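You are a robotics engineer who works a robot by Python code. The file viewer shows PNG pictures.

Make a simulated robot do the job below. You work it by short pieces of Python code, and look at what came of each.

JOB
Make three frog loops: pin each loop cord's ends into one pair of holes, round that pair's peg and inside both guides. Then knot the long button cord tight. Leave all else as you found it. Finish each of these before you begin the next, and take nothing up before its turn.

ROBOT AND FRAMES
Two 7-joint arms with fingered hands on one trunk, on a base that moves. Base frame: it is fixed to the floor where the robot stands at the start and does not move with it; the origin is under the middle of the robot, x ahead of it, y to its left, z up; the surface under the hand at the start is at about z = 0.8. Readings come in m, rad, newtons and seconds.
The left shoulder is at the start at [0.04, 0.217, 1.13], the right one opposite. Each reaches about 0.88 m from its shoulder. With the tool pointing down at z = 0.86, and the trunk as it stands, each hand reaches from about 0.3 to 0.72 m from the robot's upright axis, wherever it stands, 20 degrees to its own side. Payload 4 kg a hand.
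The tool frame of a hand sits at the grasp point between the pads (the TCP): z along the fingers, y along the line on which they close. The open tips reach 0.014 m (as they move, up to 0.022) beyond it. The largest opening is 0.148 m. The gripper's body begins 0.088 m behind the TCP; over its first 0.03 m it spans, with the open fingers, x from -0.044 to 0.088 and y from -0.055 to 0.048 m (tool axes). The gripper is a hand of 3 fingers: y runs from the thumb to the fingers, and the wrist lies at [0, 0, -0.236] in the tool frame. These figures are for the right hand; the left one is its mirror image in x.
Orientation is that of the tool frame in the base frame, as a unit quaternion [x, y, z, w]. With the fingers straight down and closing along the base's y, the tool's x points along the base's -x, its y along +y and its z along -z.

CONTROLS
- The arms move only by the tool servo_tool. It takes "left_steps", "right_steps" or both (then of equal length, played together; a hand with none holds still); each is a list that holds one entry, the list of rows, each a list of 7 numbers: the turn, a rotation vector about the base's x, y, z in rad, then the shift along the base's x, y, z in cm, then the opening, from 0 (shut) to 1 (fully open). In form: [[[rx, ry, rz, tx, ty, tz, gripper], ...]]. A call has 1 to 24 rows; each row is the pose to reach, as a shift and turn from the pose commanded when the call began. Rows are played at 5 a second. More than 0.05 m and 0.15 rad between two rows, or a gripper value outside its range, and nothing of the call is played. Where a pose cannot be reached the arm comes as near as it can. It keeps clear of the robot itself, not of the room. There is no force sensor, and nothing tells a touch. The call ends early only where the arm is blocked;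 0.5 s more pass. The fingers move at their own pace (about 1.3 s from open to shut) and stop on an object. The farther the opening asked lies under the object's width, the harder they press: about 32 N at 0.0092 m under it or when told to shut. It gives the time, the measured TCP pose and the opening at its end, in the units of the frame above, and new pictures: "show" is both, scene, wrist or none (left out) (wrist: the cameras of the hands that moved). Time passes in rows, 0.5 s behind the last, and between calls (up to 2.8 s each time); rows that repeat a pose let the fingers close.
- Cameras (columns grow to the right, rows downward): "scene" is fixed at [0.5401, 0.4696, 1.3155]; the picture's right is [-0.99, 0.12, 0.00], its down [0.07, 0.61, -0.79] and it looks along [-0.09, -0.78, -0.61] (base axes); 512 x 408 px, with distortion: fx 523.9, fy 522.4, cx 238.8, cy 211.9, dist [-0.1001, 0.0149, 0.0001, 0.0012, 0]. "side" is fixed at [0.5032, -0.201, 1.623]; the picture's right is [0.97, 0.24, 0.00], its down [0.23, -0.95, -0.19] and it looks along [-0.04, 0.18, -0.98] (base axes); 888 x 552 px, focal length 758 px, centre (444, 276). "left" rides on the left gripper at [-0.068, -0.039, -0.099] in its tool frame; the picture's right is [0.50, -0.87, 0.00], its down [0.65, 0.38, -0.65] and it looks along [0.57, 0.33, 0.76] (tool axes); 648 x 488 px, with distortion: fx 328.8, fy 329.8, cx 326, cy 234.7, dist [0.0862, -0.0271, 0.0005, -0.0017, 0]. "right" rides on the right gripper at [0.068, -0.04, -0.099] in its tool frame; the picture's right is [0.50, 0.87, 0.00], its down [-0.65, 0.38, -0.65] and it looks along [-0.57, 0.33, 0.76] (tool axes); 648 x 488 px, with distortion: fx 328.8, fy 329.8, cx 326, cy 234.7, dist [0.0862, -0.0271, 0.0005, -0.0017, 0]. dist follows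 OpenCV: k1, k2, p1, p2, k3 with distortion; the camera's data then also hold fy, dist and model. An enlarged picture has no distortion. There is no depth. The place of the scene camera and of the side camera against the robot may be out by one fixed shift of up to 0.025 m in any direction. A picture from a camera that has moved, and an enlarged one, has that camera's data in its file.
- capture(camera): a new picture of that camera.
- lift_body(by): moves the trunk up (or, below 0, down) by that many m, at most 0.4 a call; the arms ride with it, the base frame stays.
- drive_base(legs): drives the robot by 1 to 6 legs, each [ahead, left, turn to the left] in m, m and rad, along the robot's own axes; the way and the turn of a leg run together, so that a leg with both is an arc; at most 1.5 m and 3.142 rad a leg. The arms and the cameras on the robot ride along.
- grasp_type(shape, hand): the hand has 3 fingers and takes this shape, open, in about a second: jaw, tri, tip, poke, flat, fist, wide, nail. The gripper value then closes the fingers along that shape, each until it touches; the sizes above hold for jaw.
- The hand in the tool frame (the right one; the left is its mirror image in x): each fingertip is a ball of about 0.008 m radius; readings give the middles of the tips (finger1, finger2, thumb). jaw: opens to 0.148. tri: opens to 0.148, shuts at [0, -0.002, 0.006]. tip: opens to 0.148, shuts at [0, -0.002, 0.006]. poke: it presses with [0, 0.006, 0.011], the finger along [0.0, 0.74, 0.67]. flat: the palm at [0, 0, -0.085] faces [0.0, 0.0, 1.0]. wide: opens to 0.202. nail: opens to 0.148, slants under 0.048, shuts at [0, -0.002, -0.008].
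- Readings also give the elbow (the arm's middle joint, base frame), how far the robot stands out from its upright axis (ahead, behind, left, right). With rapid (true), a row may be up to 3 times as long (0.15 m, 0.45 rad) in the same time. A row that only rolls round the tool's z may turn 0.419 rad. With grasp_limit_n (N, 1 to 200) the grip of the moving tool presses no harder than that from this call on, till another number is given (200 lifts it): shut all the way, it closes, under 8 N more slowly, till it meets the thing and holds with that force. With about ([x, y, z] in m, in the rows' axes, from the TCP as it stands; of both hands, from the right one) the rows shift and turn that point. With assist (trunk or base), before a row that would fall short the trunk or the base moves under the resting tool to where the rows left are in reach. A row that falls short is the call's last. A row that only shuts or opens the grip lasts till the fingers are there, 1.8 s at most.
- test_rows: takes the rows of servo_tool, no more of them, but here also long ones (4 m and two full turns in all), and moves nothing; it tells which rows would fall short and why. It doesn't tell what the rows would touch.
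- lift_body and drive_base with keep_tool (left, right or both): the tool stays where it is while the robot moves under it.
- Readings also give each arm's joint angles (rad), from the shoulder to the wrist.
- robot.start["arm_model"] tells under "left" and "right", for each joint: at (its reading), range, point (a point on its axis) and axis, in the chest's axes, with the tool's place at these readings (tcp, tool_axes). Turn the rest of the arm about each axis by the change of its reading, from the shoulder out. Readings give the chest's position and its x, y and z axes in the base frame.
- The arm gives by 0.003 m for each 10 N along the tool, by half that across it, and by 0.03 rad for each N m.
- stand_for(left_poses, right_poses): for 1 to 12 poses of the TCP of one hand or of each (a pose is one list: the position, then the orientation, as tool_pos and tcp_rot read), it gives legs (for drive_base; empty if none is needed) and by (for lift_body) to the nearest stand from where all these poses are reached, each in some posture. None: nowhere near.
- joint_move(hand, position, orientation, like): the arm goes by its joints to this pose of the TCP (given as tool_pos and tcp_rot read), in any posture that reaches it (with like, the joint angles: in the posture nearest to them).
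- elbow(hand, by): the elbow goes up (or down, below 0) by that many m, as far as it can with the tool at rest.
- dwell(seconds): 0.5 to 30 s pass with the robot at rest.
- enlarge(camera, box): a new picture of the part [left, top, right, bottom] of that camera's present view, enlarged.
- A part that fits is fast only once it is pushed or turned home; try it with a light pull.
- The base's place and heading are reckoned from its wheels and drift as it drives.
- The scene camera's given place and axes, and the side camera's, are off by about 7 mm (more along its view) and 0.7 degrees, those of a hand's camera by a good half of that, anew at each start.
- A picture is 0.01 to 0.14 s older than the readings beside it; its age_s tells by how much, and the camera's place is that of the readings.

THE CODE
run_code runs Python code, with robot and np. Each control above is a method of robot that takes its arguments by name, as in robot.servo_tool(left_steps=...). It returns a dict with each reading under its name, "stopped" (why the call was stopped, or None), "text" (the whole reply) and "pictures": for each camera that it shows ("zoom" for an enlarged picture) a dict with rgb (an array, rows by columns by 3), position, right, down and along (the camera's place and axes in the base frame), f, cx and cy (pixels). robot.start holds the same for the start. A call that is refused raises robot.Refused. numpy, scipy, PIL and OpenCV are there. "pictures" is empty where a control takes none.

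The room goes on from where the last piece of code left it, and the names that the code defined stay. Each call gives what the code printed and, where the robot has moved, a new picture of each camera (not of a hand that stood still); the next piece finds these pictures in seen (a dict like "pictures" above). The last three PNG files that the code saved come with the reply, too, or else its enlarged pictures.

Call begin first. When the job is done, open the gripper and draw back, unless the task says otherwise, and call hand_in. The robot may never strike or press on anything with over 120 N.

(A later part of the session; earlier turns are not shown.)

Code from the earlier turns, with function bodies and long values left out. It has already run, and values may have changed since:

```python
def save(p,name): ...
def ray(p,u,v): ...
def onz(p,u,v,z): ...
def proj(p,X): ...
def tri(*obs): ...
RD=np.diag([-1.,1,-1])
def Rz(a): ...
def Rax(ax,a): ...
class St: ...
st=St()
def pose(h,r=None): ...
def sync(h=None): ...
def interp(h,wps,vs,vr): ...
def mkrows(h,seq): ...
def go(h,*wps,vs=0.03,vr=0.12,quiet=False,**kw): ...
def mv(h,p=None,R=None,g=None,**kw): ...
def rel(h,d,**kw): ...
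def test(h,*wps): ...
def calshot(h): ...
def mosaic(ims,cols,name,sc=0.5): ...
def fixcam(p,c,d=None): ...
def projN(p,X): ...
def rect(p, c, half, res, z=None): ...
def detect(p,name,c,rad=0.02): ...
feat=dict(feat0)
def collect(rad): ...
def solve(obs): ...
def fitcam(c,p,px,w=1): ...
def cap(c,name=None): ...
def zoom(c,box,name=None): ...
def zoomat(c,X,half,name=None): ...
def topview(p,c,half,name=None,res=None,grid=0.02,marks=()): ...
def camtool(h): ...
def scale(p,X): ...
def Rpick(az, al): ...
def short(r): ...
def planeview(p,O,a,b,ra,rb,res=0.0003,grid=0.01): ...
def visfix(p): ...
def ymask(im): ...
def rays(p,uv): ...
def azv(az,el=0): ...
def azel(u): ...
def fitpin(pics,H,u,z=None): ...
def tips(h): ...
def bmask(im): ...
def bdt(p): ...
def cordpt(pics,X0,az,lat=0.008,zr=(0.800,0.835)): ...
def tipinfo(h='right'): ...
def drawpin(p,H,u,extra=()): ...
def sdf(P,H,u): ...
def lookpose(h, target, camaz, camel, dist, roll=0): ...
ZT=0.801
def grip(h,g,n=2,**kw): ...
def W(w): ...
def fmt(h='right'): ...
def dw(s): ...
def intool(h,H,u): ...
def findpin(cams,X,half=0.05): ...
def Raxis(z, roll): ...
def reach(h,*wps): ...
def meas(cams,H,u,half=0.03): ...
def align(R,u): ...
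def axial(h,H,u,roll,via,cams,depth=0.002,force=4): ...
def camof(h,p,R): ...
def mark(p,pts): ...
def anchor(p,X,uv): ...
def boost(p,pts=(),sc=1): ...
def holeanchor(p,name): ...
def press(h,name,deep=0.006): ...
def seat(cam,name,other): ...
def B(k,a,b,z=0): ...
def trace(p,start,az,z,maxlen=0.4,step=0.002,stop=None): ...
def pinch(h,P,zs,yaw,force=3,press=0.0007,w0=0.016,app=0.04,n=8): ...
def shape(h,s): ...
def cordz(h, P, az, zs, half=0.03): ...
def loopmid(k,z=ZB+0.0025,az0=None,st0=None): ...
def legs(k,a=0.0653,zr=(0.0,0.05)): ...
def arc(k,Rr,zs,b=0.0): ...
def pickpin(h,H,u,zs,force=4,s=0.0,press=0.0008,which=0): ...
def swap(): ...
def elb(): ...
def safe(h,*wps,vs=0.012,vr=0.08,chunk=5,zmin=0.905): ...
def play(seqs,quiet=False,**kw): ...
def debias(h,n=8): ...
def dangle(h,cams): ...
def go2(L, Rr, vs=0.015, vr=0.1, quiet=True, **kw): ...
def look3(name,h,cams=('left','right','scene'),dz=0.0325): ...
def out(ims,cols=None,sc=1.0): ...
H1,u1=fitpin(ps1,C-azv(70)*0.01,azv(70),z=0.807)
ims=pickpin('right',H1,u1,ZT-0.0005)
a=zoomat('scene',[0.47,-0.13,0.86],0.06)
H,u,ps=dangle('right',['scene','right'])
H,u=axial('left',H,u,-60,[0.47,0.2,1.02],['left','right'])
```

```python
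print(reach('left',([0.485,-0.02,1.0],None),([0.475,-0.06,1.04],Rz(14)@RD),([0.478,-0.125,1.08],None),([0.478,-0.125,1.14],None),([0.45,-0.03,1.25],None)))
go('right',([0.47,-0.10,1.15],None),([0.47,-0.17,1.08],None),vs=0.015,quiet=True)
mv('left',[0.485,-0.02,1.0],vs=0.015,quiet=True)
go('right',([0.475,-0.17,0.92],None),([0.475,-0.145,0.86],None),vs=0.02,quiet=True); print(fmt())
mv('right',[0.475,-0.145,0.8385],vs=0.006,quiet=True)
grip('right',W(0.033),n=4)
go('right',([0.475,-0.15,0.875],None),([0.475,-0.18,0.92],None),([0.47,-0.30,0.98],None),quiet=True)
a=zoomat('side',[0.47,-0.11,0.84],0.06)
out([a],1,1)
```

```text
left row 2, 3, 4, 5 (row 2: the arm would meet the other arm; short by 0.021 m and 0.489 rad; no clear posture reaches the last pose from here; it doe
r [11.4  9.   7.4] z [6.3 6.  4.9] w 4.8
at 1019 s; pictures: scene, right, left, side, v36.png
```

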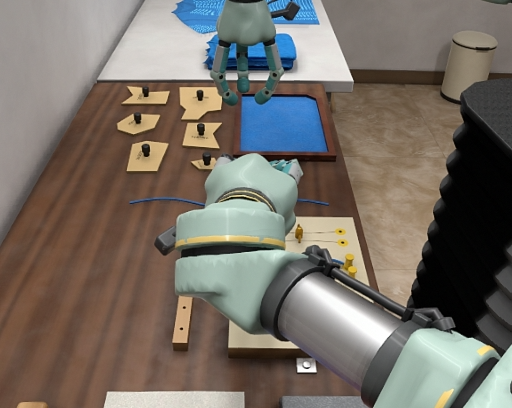

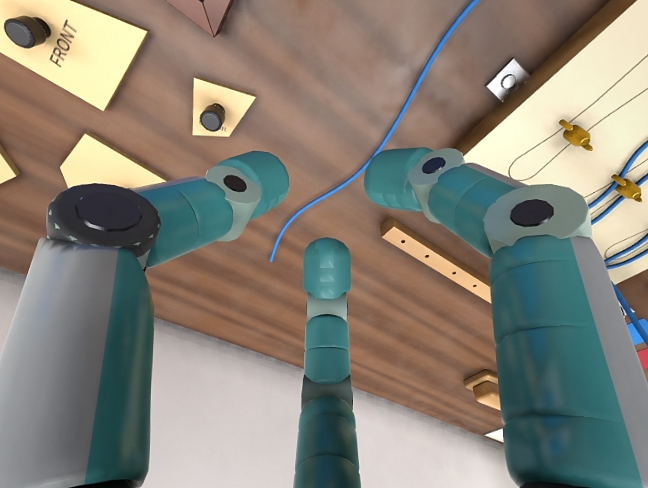

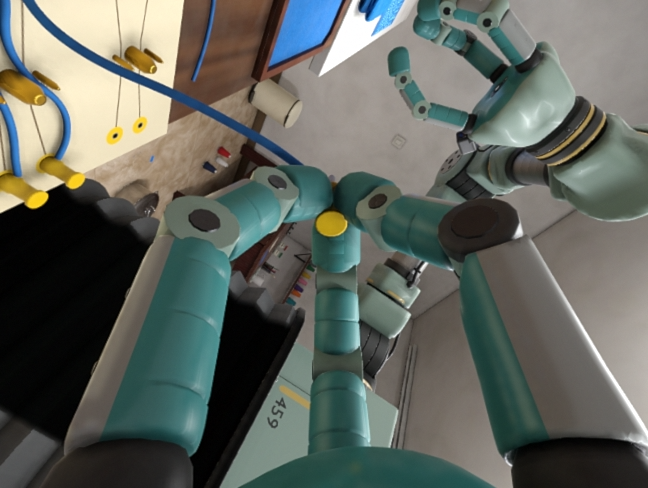

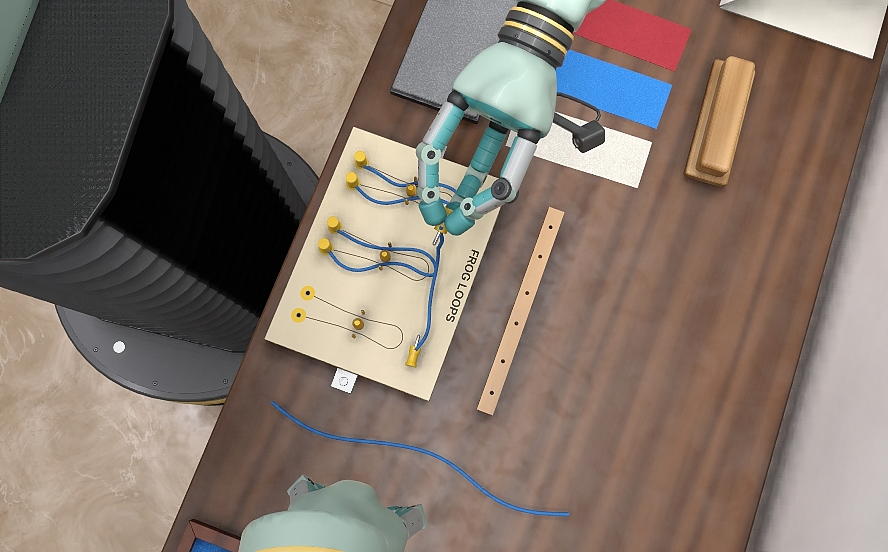

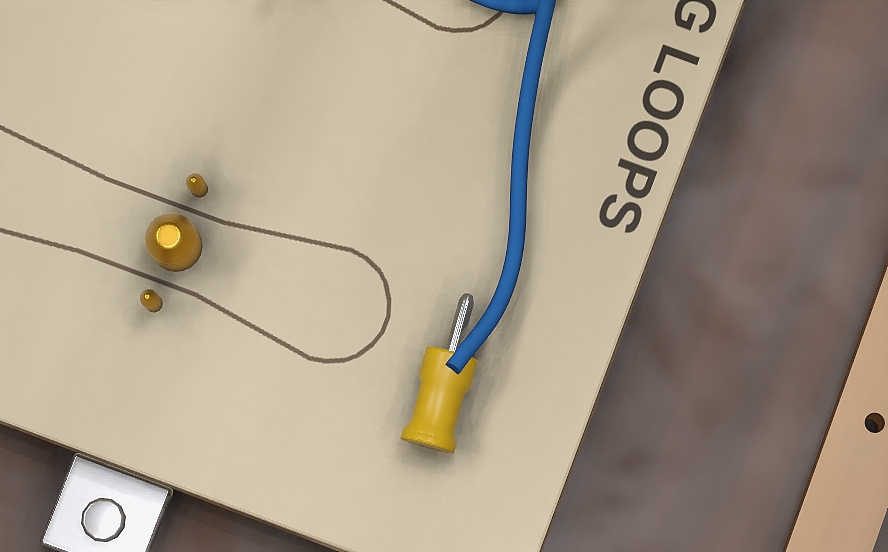

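```python
mv('right',[0.47,-0.37,1.03],Rz(100)@RD,g=W(0.035),quiet=True)
t=reach('left',([0.475,-0.06,1.04],Rz(14)@RD),([0.478,-0.12,1.08],None),([0.478,-0.12,1.14],None),([0.45,-0.03,1.25],None)); print(t); assert t=='ok'
go('left',([0.475,-0.06,1.04],Rz(14)@RD),([0.478,-0.12,1.08],None),vs=0.015,quiet=True)
go('left',([0.478,-0.12,1.14],None),vs=0.005,quiet=True)
go('left',([0.45,-0.03,1.25],None),vs=0.008,quiet=True); dw(2.0); print(fmt('left'))
H,u,ps=dangle('left',['scene','left'])
out([drawpin(p,H,u) for p in ps],2,1)
```

```text
ok
r [11.6 10.8  7.4] z [6.2 5.3 6.6] w 3.3
pin head [ 0.4471 -0.0346  0.9713] az,el (-25.9, 37.8) medres 0.71
pin head [ 0.4624 -0.036   0.9858] az,el (127.4, -7.0) medres 0.75
pin head [ 0.4619 -0.0373  0.9854] az,el (174.1, -41.5) medres 0.56
pin head [ 0.4515 -0.0196  0.9847] az,el (-62.4, -6.5) medres 0.78
-> [ 0.4624 -0.036   0.9858] (127.4, -7.0)
at 1038 s; pictures: scene, right, left, side, v37.png
```

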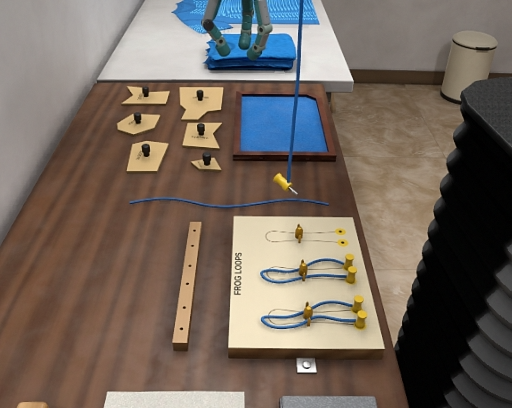

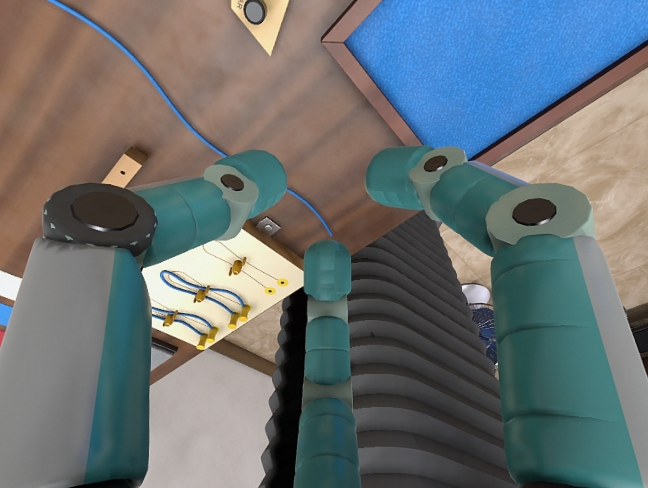

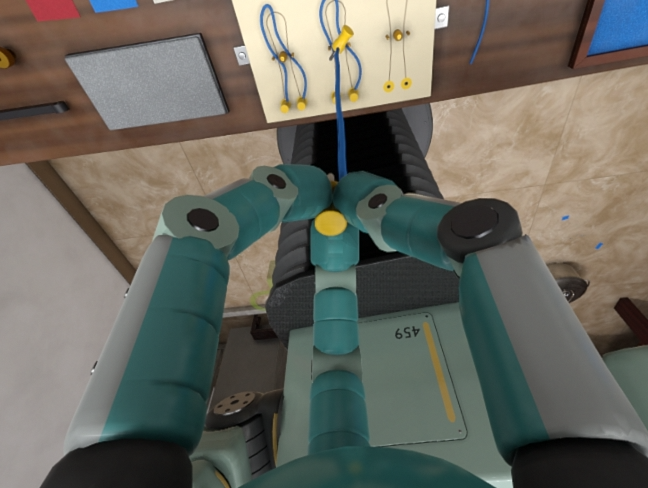

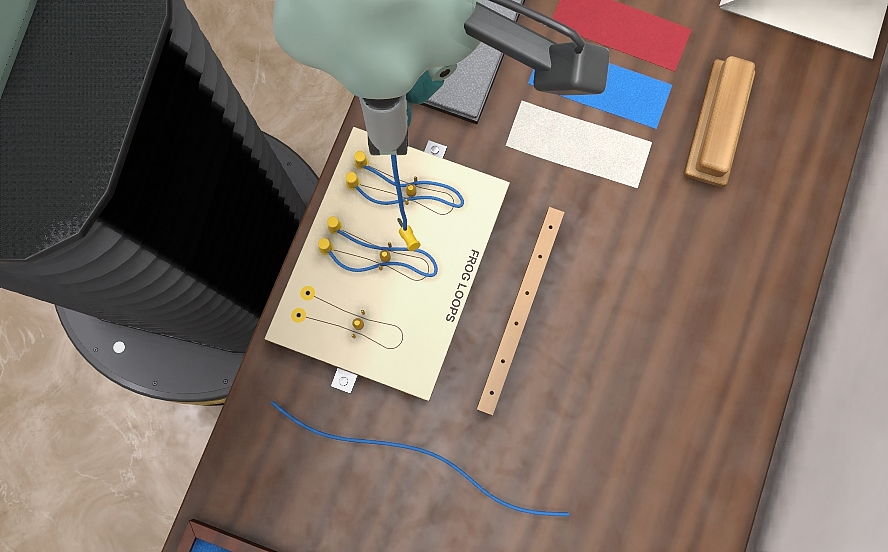

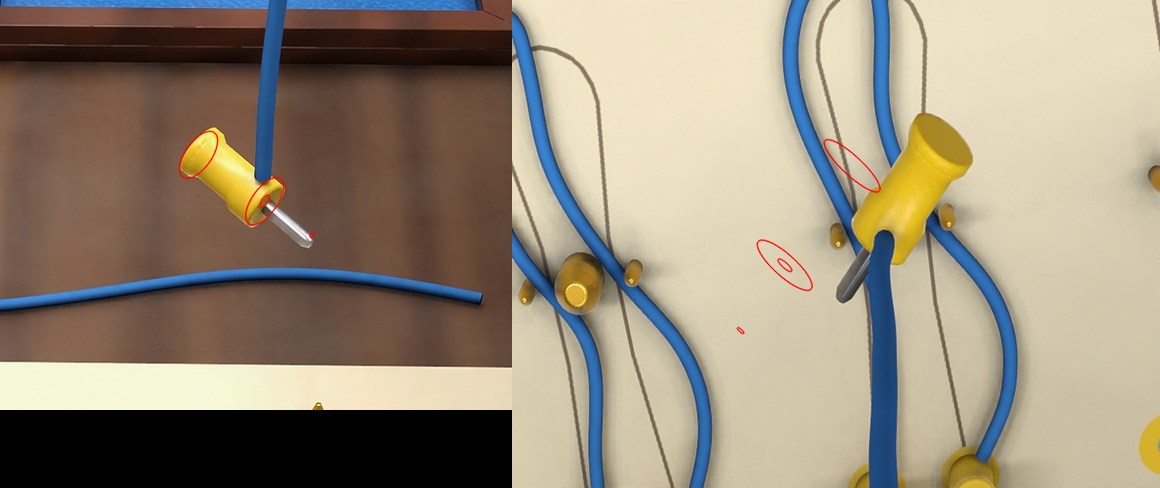

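```python
Hh,e1=tri((ps[0],199,152),(ps[1],429,143)); Tt,e2=tri((ps[0],308,243),(ps[1],333,297)); u=(Tt-Hh)/np.linalg.norm(Tt-Hh)
print(Hh,e1,e2,np.linalg.norm(Tt-Hh),azel(u))
H,u,ps=meas(['scene','left','side'],Hh,u)
for dx,dy in ((0,0),(-0.05,0),(-0.08,-0.03),(-0.05,-0.06)):
    Hx=H+[dx,dy,0]; R=Raxis(u,60); yaw=azel(u)[0]+30
    print(dx,dy,reach('right',([0.47,-0.27,1.02],Rz(yaw)@RD),(Hx-u*0.05,R),(Hx,None)))
out([drawpin(p,H,u) for p in ps],3,1)
```

```text
[ 0.4594 -0.0516  0.9759] [0.0001817767640543249, 0.00018177676405433096] [0.00010427071493757206, 0.00010427071493754042] 0.03331662930909867 (132.5, -18.3)
pin head [ 0.46   -0.0518  0.9769] az,el (131.3, -14.5) medres 0.28
0 0 ok
-0.05 0 ok
-0.08 -0.03 ok
-0.05 -0.06 ok
scale 0.952
at 1038 s; pictures: scene, side, v38.png
```

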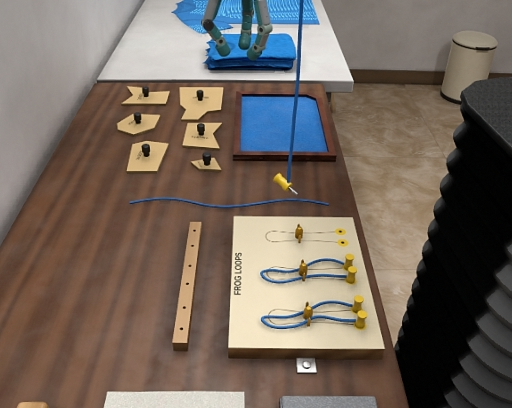

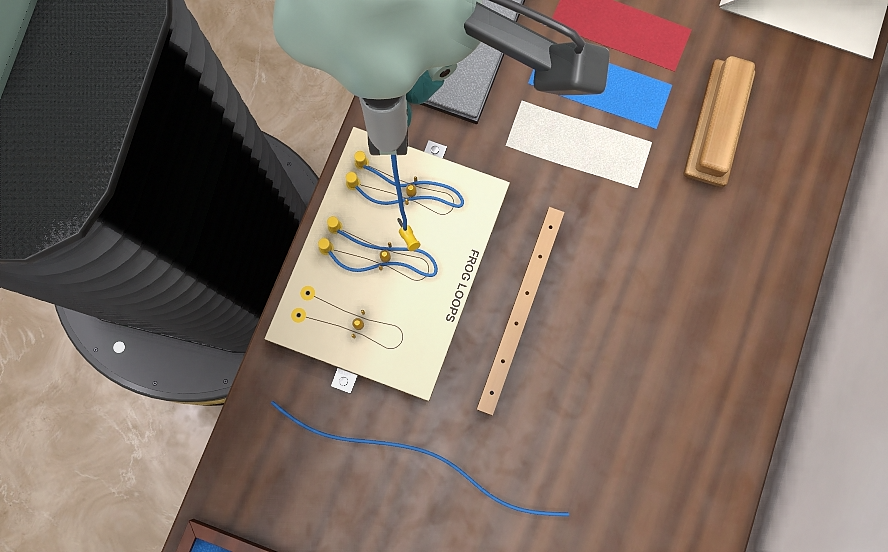

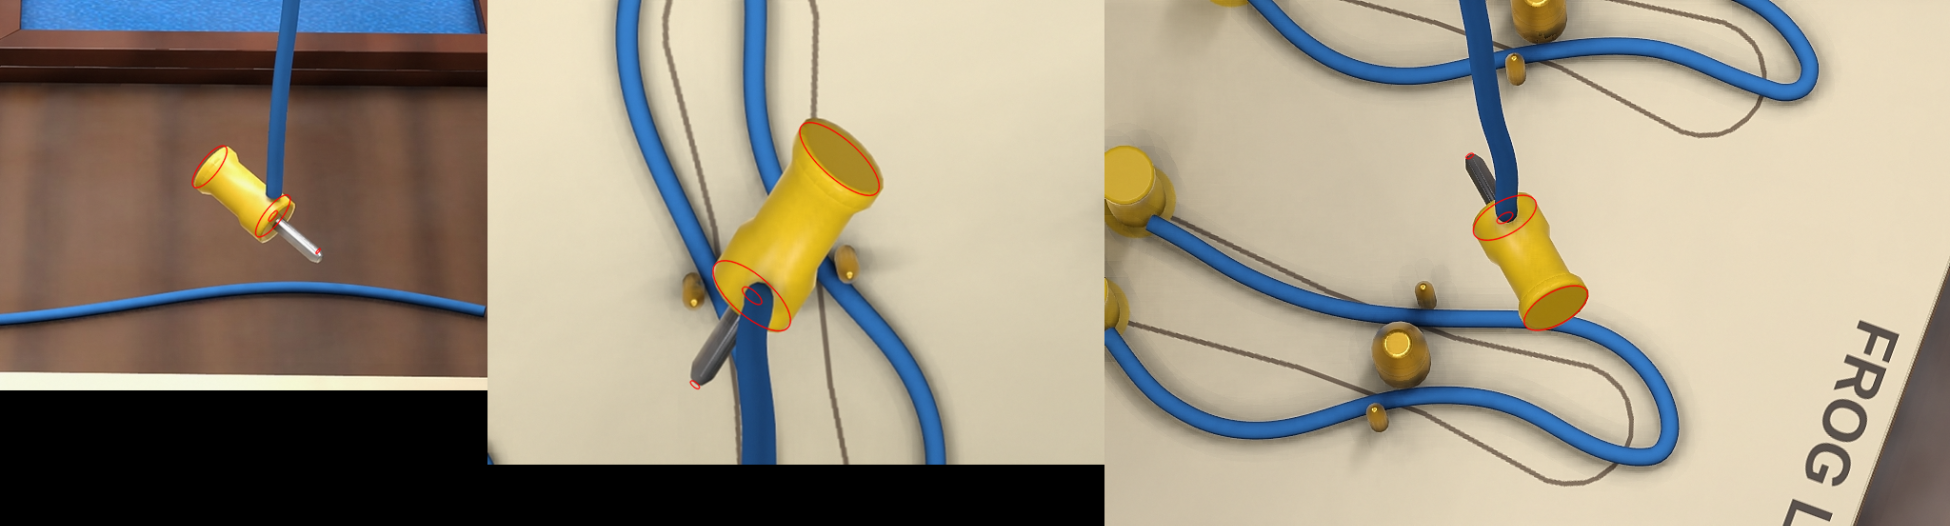

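```python
H,u=axial('right',H,azv(131.5,-17),60,[0.50,-0.25,1.02],['right','left','scene']); print(elb())
```

```text
ok
pin head [ 0.4587 -0.0484  0.9754] az,el (129.1, -17.8) medres 0.59
pin head [ 0.4576 -0.0472  0.9754] az,el (131.1, -16.3) medres 0.46
(array([-0.5, -0.2, 23.5]), array([-0.039,  0.016,  0.999]))
pin head [ 0.4576 -0.0473  0.976 ] az,el (129.5, -17.0) medres 0.43
[-0.6 -0.2 -2.2] [ 0.024 -0.017  1.   ]
r [ 8.6 10.9  9.4] z [7.1 6.7 6.3] w 2.4
{'left': [0.2835, 0.1964, 1.4495], 'right': [0.366, -0.3595, 1.0833]}
at 1048 s; pictures: scene, right, side, b.png
```

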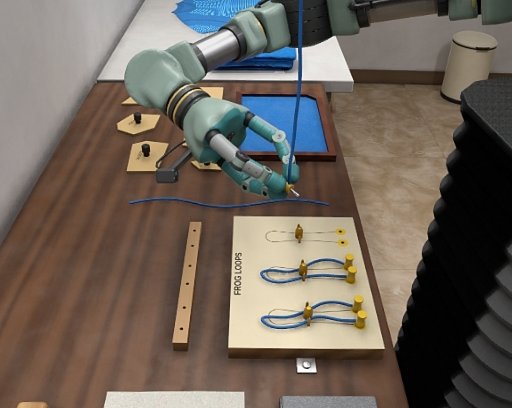

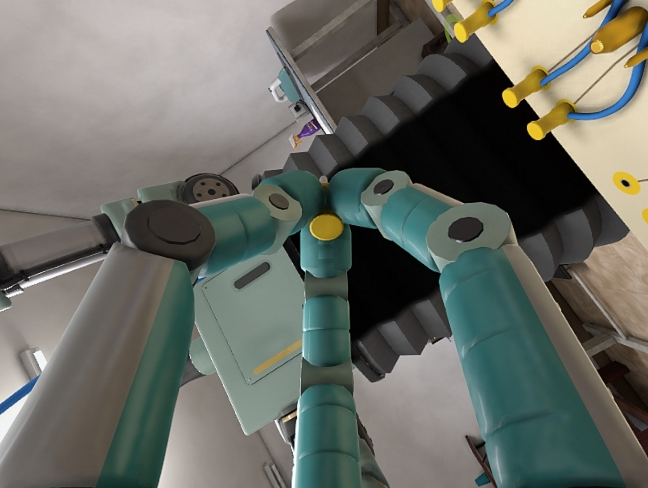

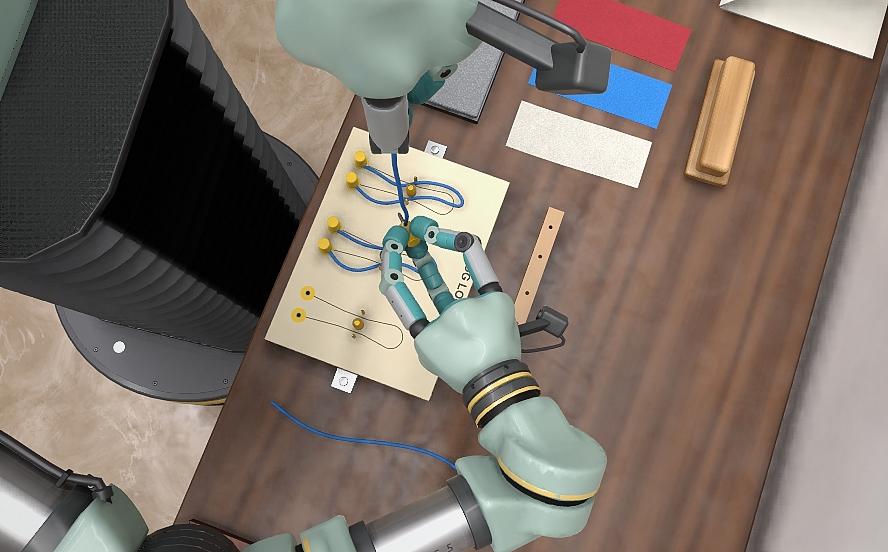

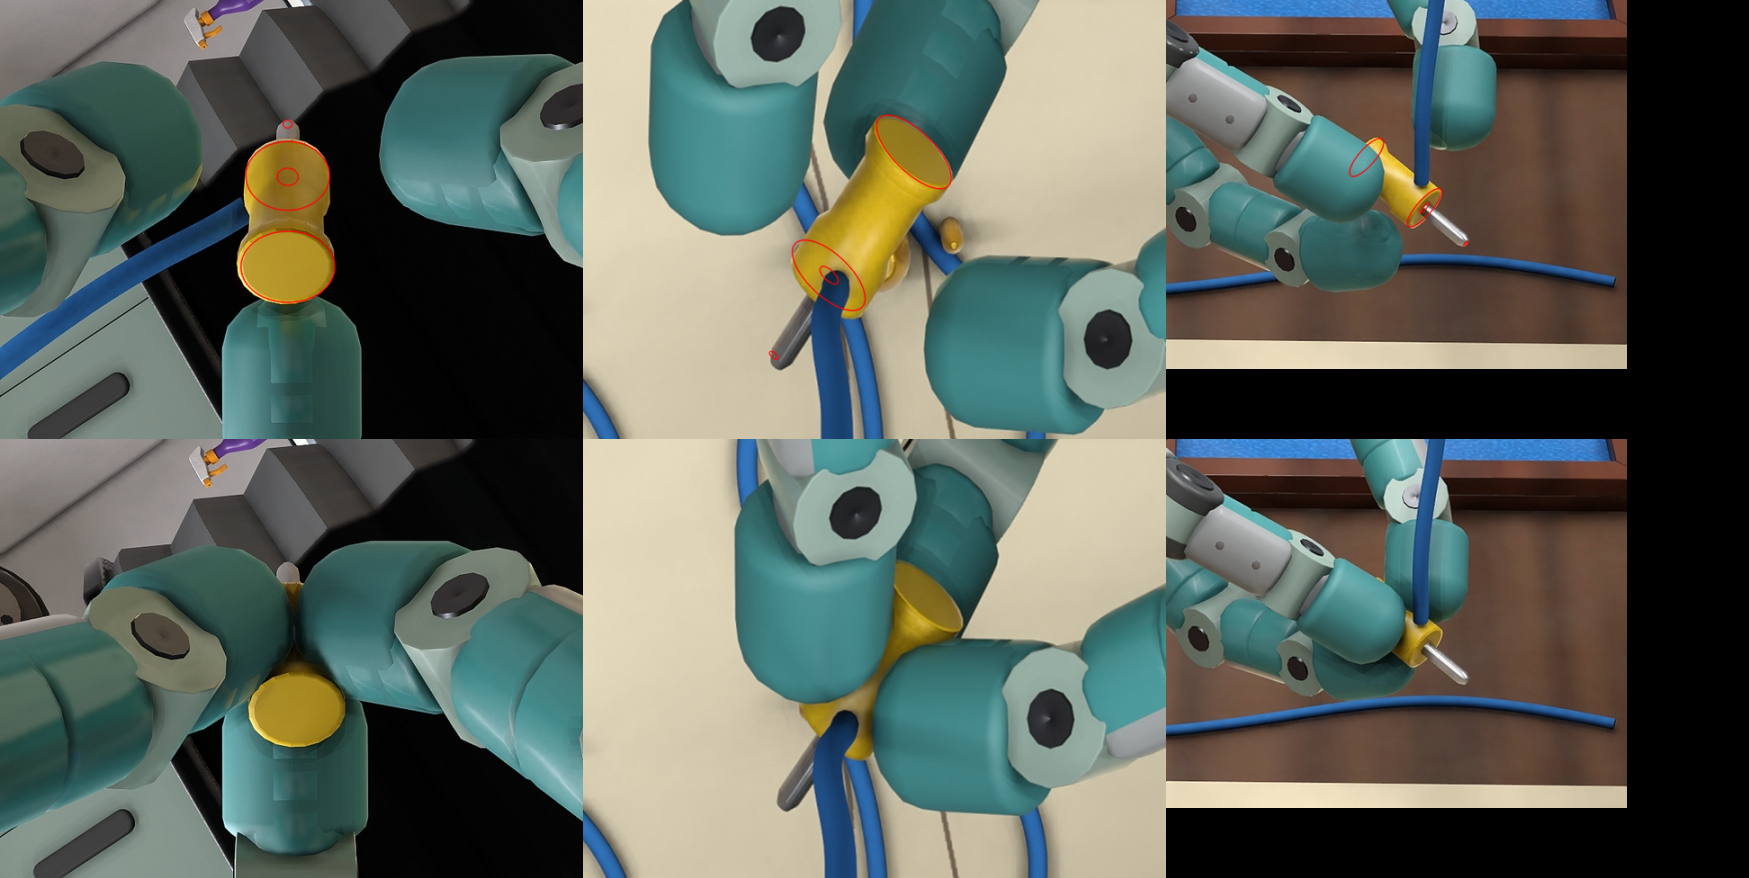

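```python
X=feat['h5']
go2(([0.45,-0.04,1.15],Rz(40)@RD),([0.46,-0.14,0.975],Raxis(azv(118,-20),60)))
t=reach('right',([0.46,-0.22,0.96],Raxis(azv(108,-22),60)),([X[0]+0.105,X[1]-0.19,0.93],None)); print(t); assert t=='ok'
go2(([0.41,-0.06,1.04],Rz(80)@RD),([0.46,-0.22,0.96],Raxis(azv(108,-22),60)))
t=reach('left',([X[0],X[1],0.92],Rz(100)@RD),([X[0],X[1],0.84],None)); print(t,elb()); assert t=='ok'
go2(([X[0],X[1],0.92],Rz(100)@RD),([X[0]+0.105,X[1]-0.19,0.93],None))
mv('left',[X[0],X[1],0.866],vs=0.01,quiet=True); print(fmt('left'),fmt('right'),elb())
ps=look3('h5','left')
```

```text
ok
ok {'left': [0.3308, 0.1832, 1.3952], 'right': [0.2566, -0.4999, 1.1025]}
r [12.5 10.3  7.4] z [4.7 6.3 6.6] w 2.6 r [ 8.6 10.1  9.4] z [7.1 6.  6.3] w 3.7 {'left': [0.3768, 0.1227, 1.2807], 'right': [0.2466, -0.5124, 1.0952]}
[321.1658 203.66  ] [323.0312 256.9027] None
[384.3758 196.387 ] [299.6592 260.7952] None
[246.1899 239.2774] [253.6798 191.907 ] (array([247.2331, 239.7312]), np.float64(208.48000000000002))
at 1057 s; pictures: scene, right, left, side, v39.png
```

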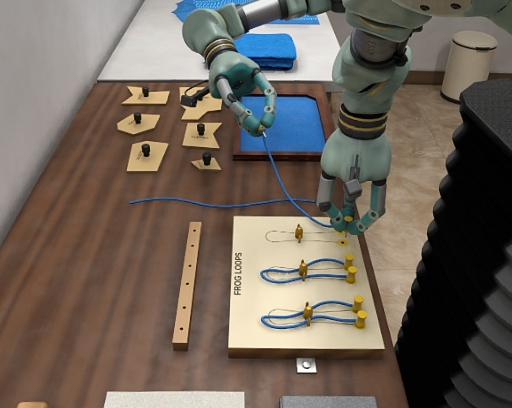

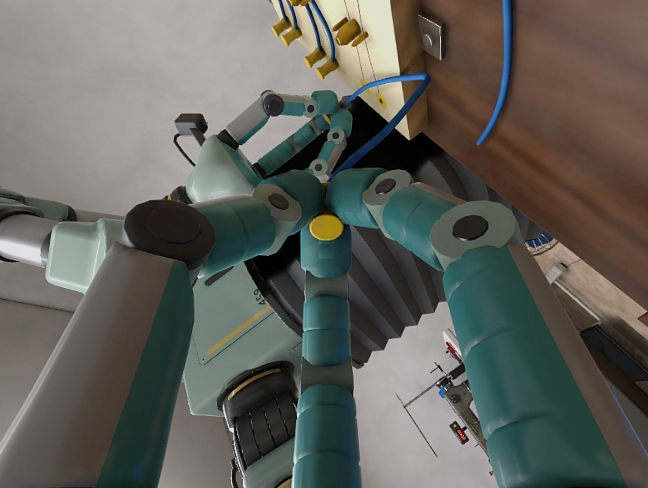

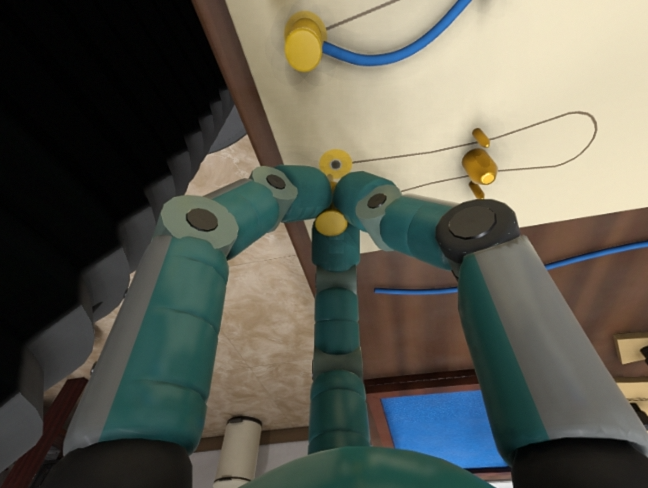

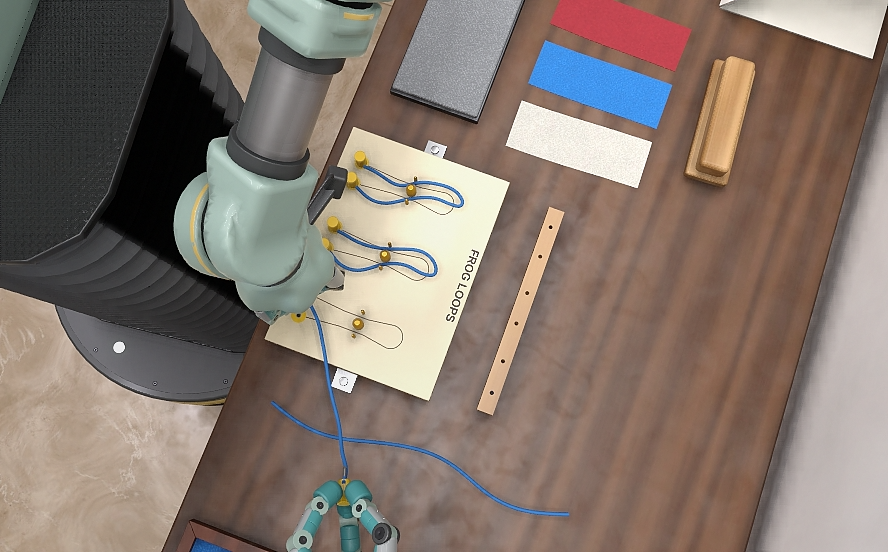

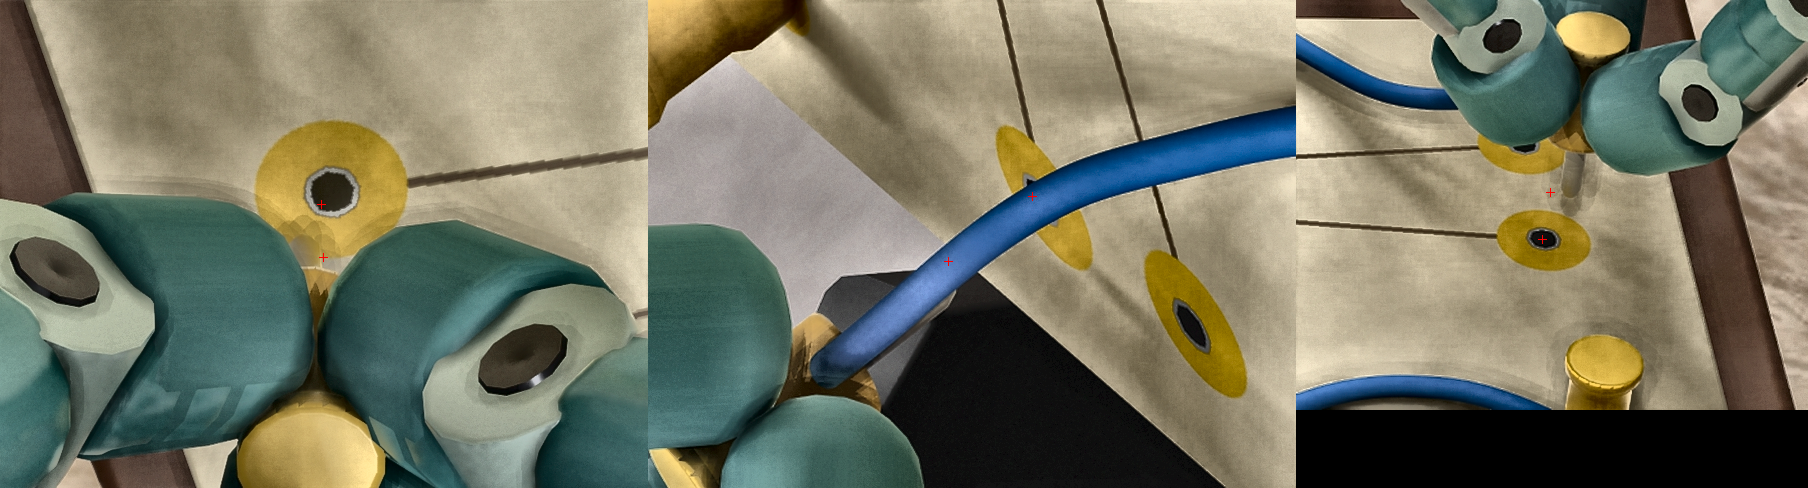

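```python
mv('right',[X[0]+0.07,X[1]-0.20,0.945],Raxis(azv(102,-28),60),vs=0.01,quiet=True)
rel('left',[0.002,0,-0.003],vs=0.003,quiet=True)
ps=look3('h5','left')
```

```text
[322.9319 203.628 ] [342.2209 235.9829] None
[379.0797 193.5991] [313.4481 223.3493] None
[246.1899 239.2774] [240.2745 205.9517] (array([247.2472, 239.6261]), np.float64(210.24))
at 1060 s; pictures: scene, right, left, side, v40.png
```

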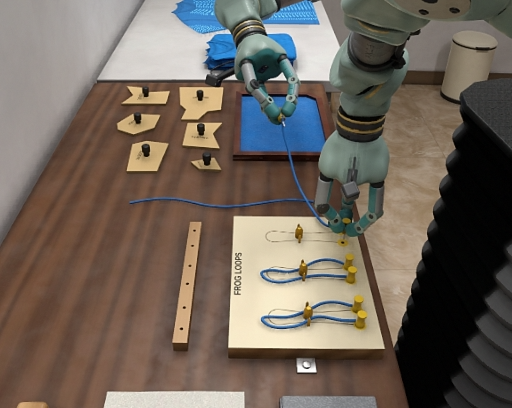

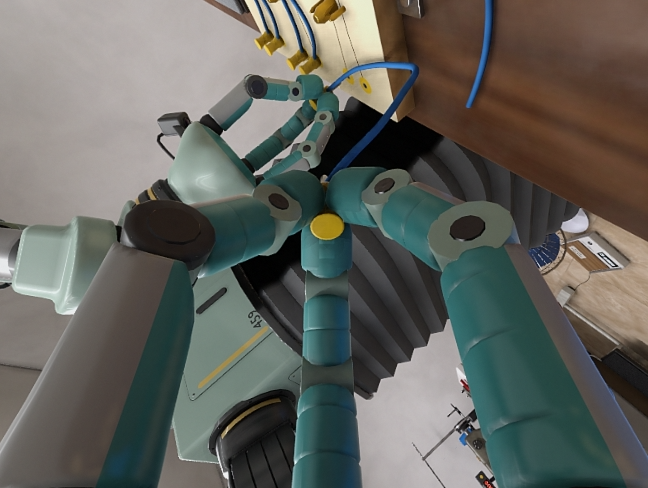

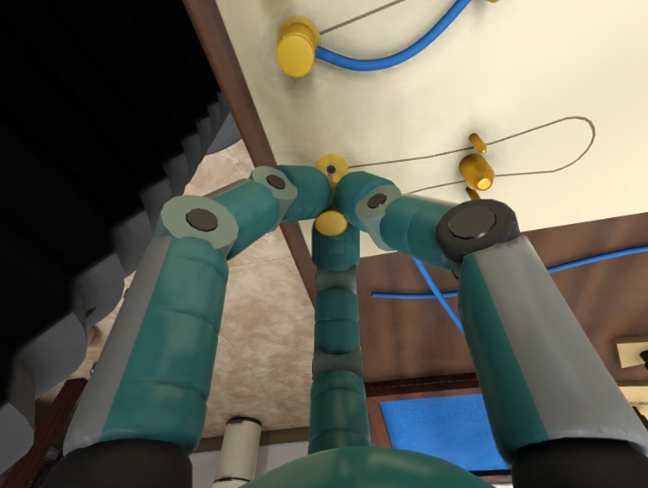

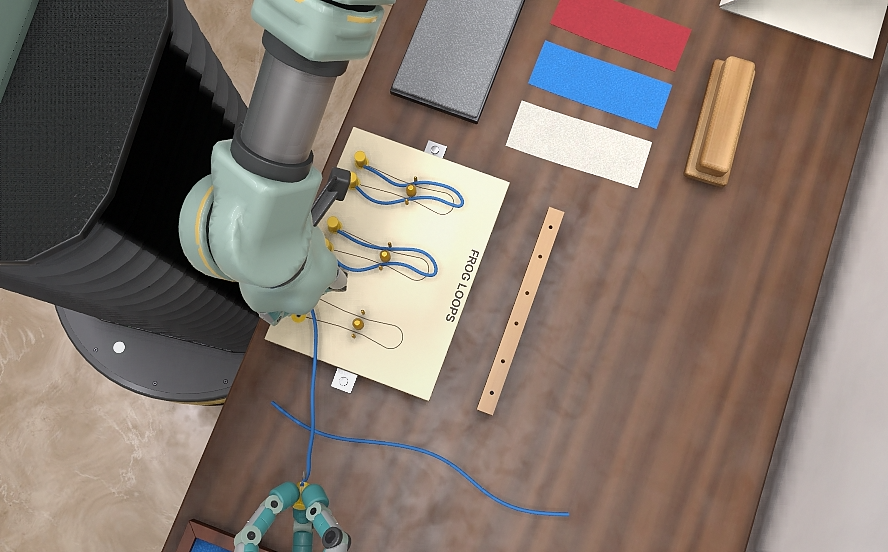

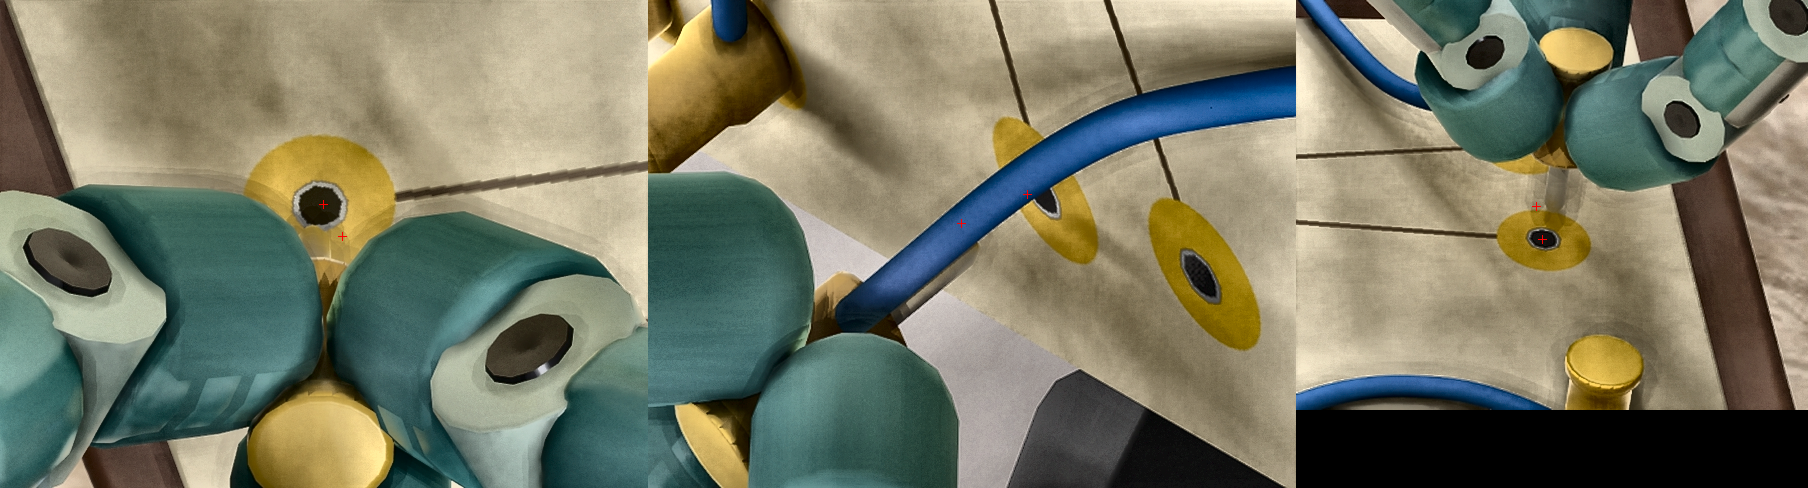

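```python
a=anchor(ps[0],X,(320,205)); b=anchor(ps[1],X,(397,191)); c=anchor(ps[2],X,(247.3,239.6))
T,e=tri((a,316,241),(b,326,243)); print((T-X)*1000,e)
T2,e=tri((c,259,208),(b,326,243)); print((T2-X)*1000,e)
d=X+[0,0,0.002]-(0.7*T+0.3*T2); rel('left',d,vs=0.003,quiet=True); print(st.cmd['left'][0])
ps=look3('h5','left')
```

```text
[-0.1169  1.0256  8.826 ] [4.5586094503300964e-05, 4.558609450333289e-05]
[-0.5024  1.7024  8.5554] [7.079190197943372e-05, 7.079190197949453e-05]
[ 0.3478 -0.0957  0.8563]
[322.5684 200.9482] [346.452  209.2102] None
[380.5907 192.7843] [371.3931 181.7494] None
[246.1899 239.2774] [232.5211 231.0339] (array([247.2253, 240.3286]), np.float64(206.8))
at 1061 s; pictures: scene, left, side, v41.png
```

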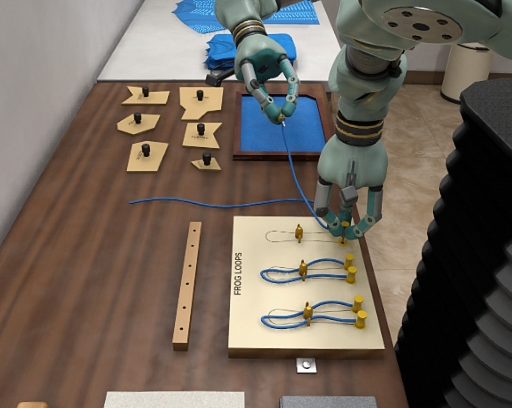

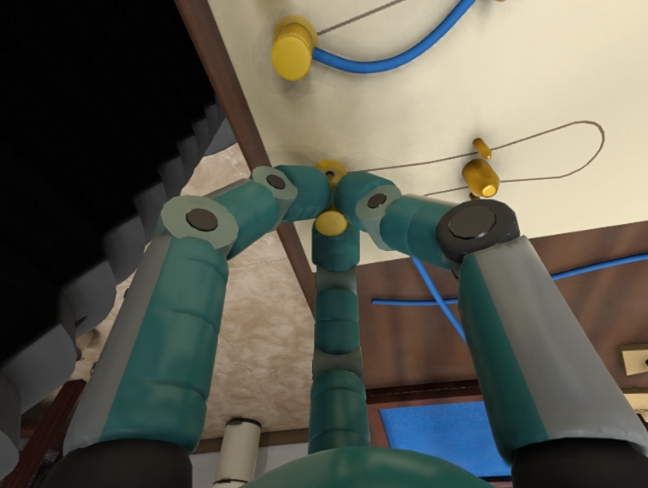

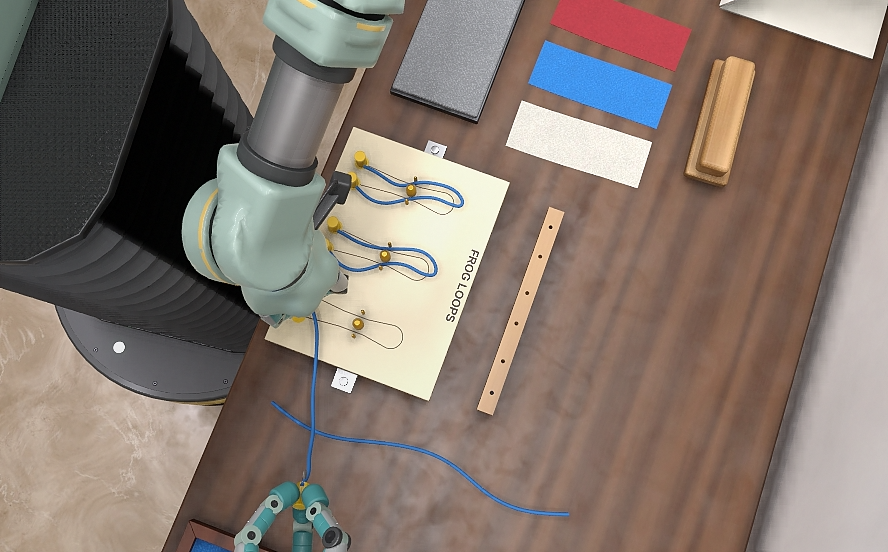

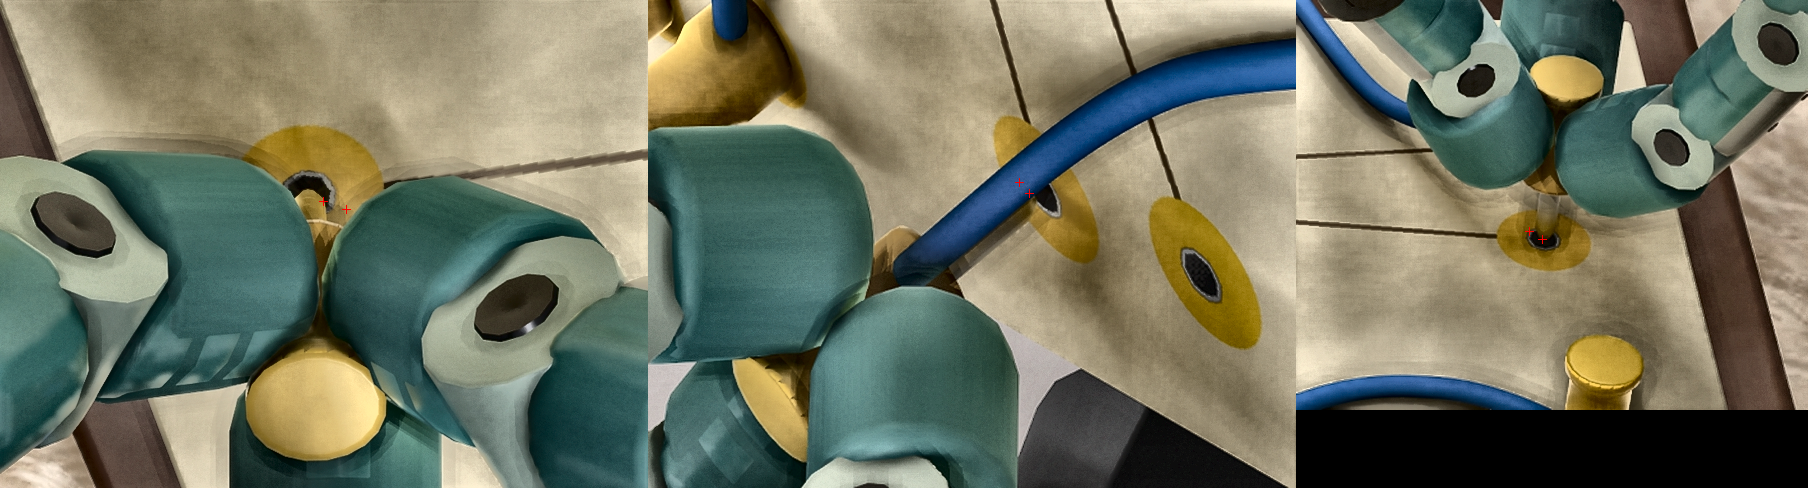

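```python
p=st.cmd['left'][0]
mv('left',[p[0]-0.0003,p[1]+0.0002,0.848],vs=0.002,quiet=True); a=zoomat('right',X+[0,0,0.008],0.025); a2=zoomat('scene',X+[0,0,0.008],0.035)
mv('left',[p[0]-0.001,p[1]+0.0005,0.840],vs=0.002); print(fmt('left')); b=zoomat('right',X+[0,0,0.008],0.025)
out([a,a2,b],3,1)
```

```text
left pos [ 0.347  -0.0957  0.8423] err [ 0.1532 -0.4508  2.3   ] rerr [ 0.01 -0.16  0.14] w 0.004
r [11.4 10.1  7.5] z [5.2 4.4 4.6] w 4.0
at 1064 s; pictures: scene, left, side, v42.png
```

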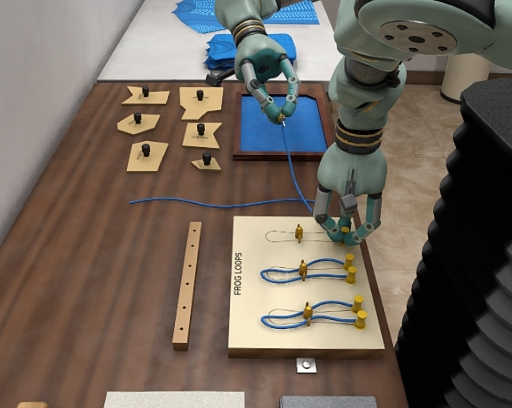

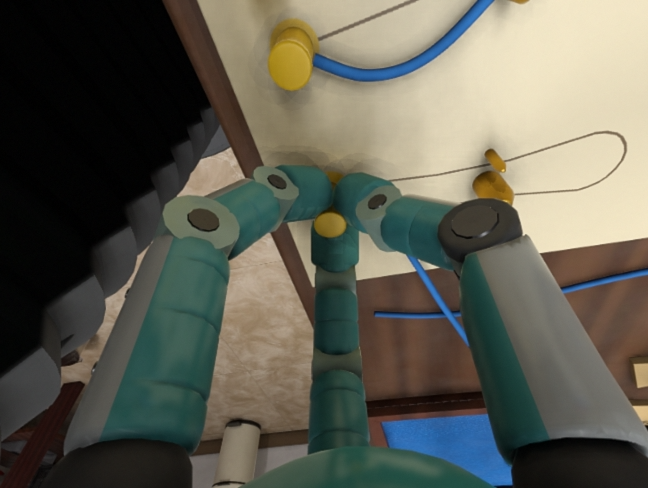

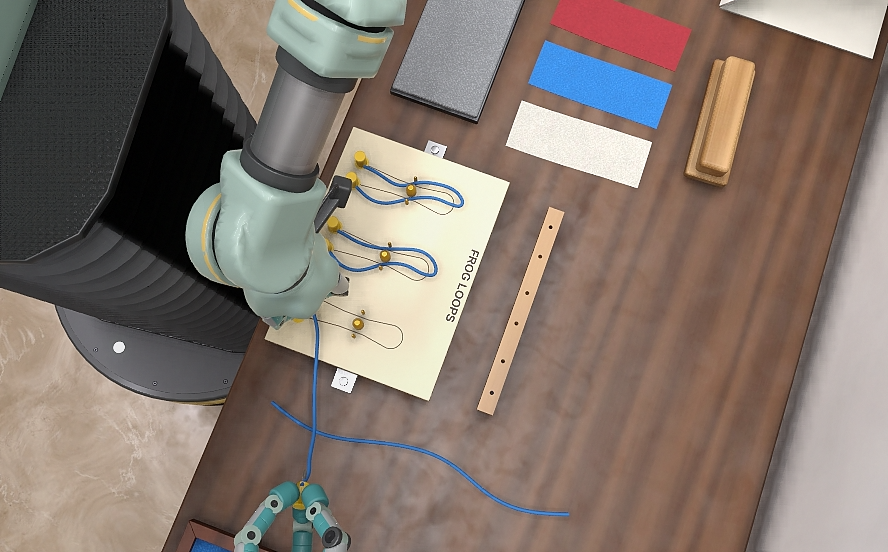

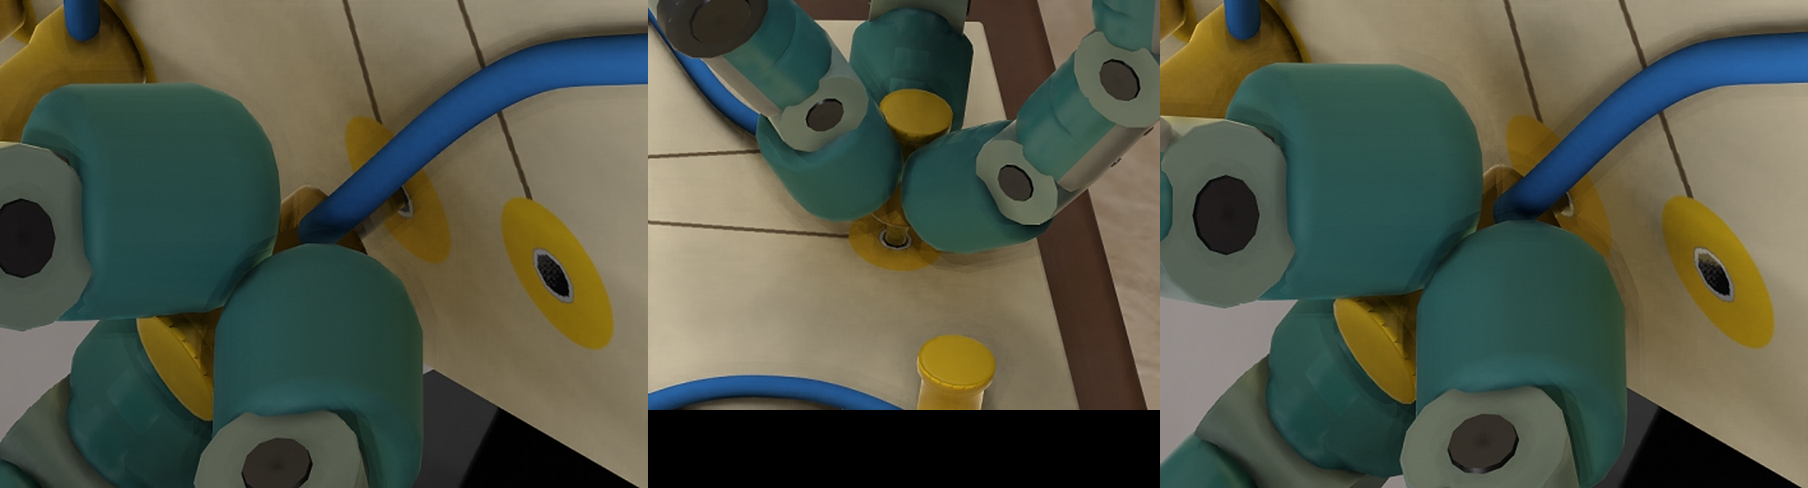

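```python
grip('left',W(0.024),n=4); rel('left',[0,0,0.036],vs=0.006,quiet=True)
a=seat('right','h5','h6')
press('left','h5')
b=seat('right','h5','h6')
X6=feat['h6']
mv('left',[X[0],X[1],0.92],quiet=True)
go('left',([0.38,0.0,0.97],Rz(60)@RD),([X6[0]+0.09,X6[1]+0.25,0.96],Raxis(azv(-120,-22),-60)),quiet=True)
wp=[([0.45,-0.22,0.985],Rz(120)@RD),([0.515,-0.12,0.98],Rz(90)@RD),(B(3,0.22,0.04,0.085),Rz(50)@RD),(B(3,0.16,0.0,0.07),Rz(10)@RD),(B(3,0.05,-0.025,0.065),Rz(-7)@RD)]
t=reach('right',*wp); print(t); assert t=='ok'
go('right',*wp[:3],vs=0.015,quiet=True)
c=zoomat('scene',B(3,0.08,0,0.03),0.13)
go('right',*wp[3:],vs=0.015,quiet=True)
d=zoomat('scene',B(3,0.08,0,0.03),0.13)
print(fmt('right'),elb()); out([a,b,c,d],2,1)
```

```text
left pos [ 0.3458 -0.096   0.857 ] err [ 0.1858 -1.4795  6.    ] rerr [-0.4  -0.12 -0.02] w 0.0001
r [8.  5.7 6.7] z [7.4 6.5 7.2] w 0.1
ok
r [ 8.8 10.1  9. ] z [6.  6.  4.6] w 4.2 {'left': [0.309, 0.4623, 1.1258], 'right': [0.3388, -0.4136, 1.0883]}
at 1089 s; pictures: scene, right, left, side, v43.png
```

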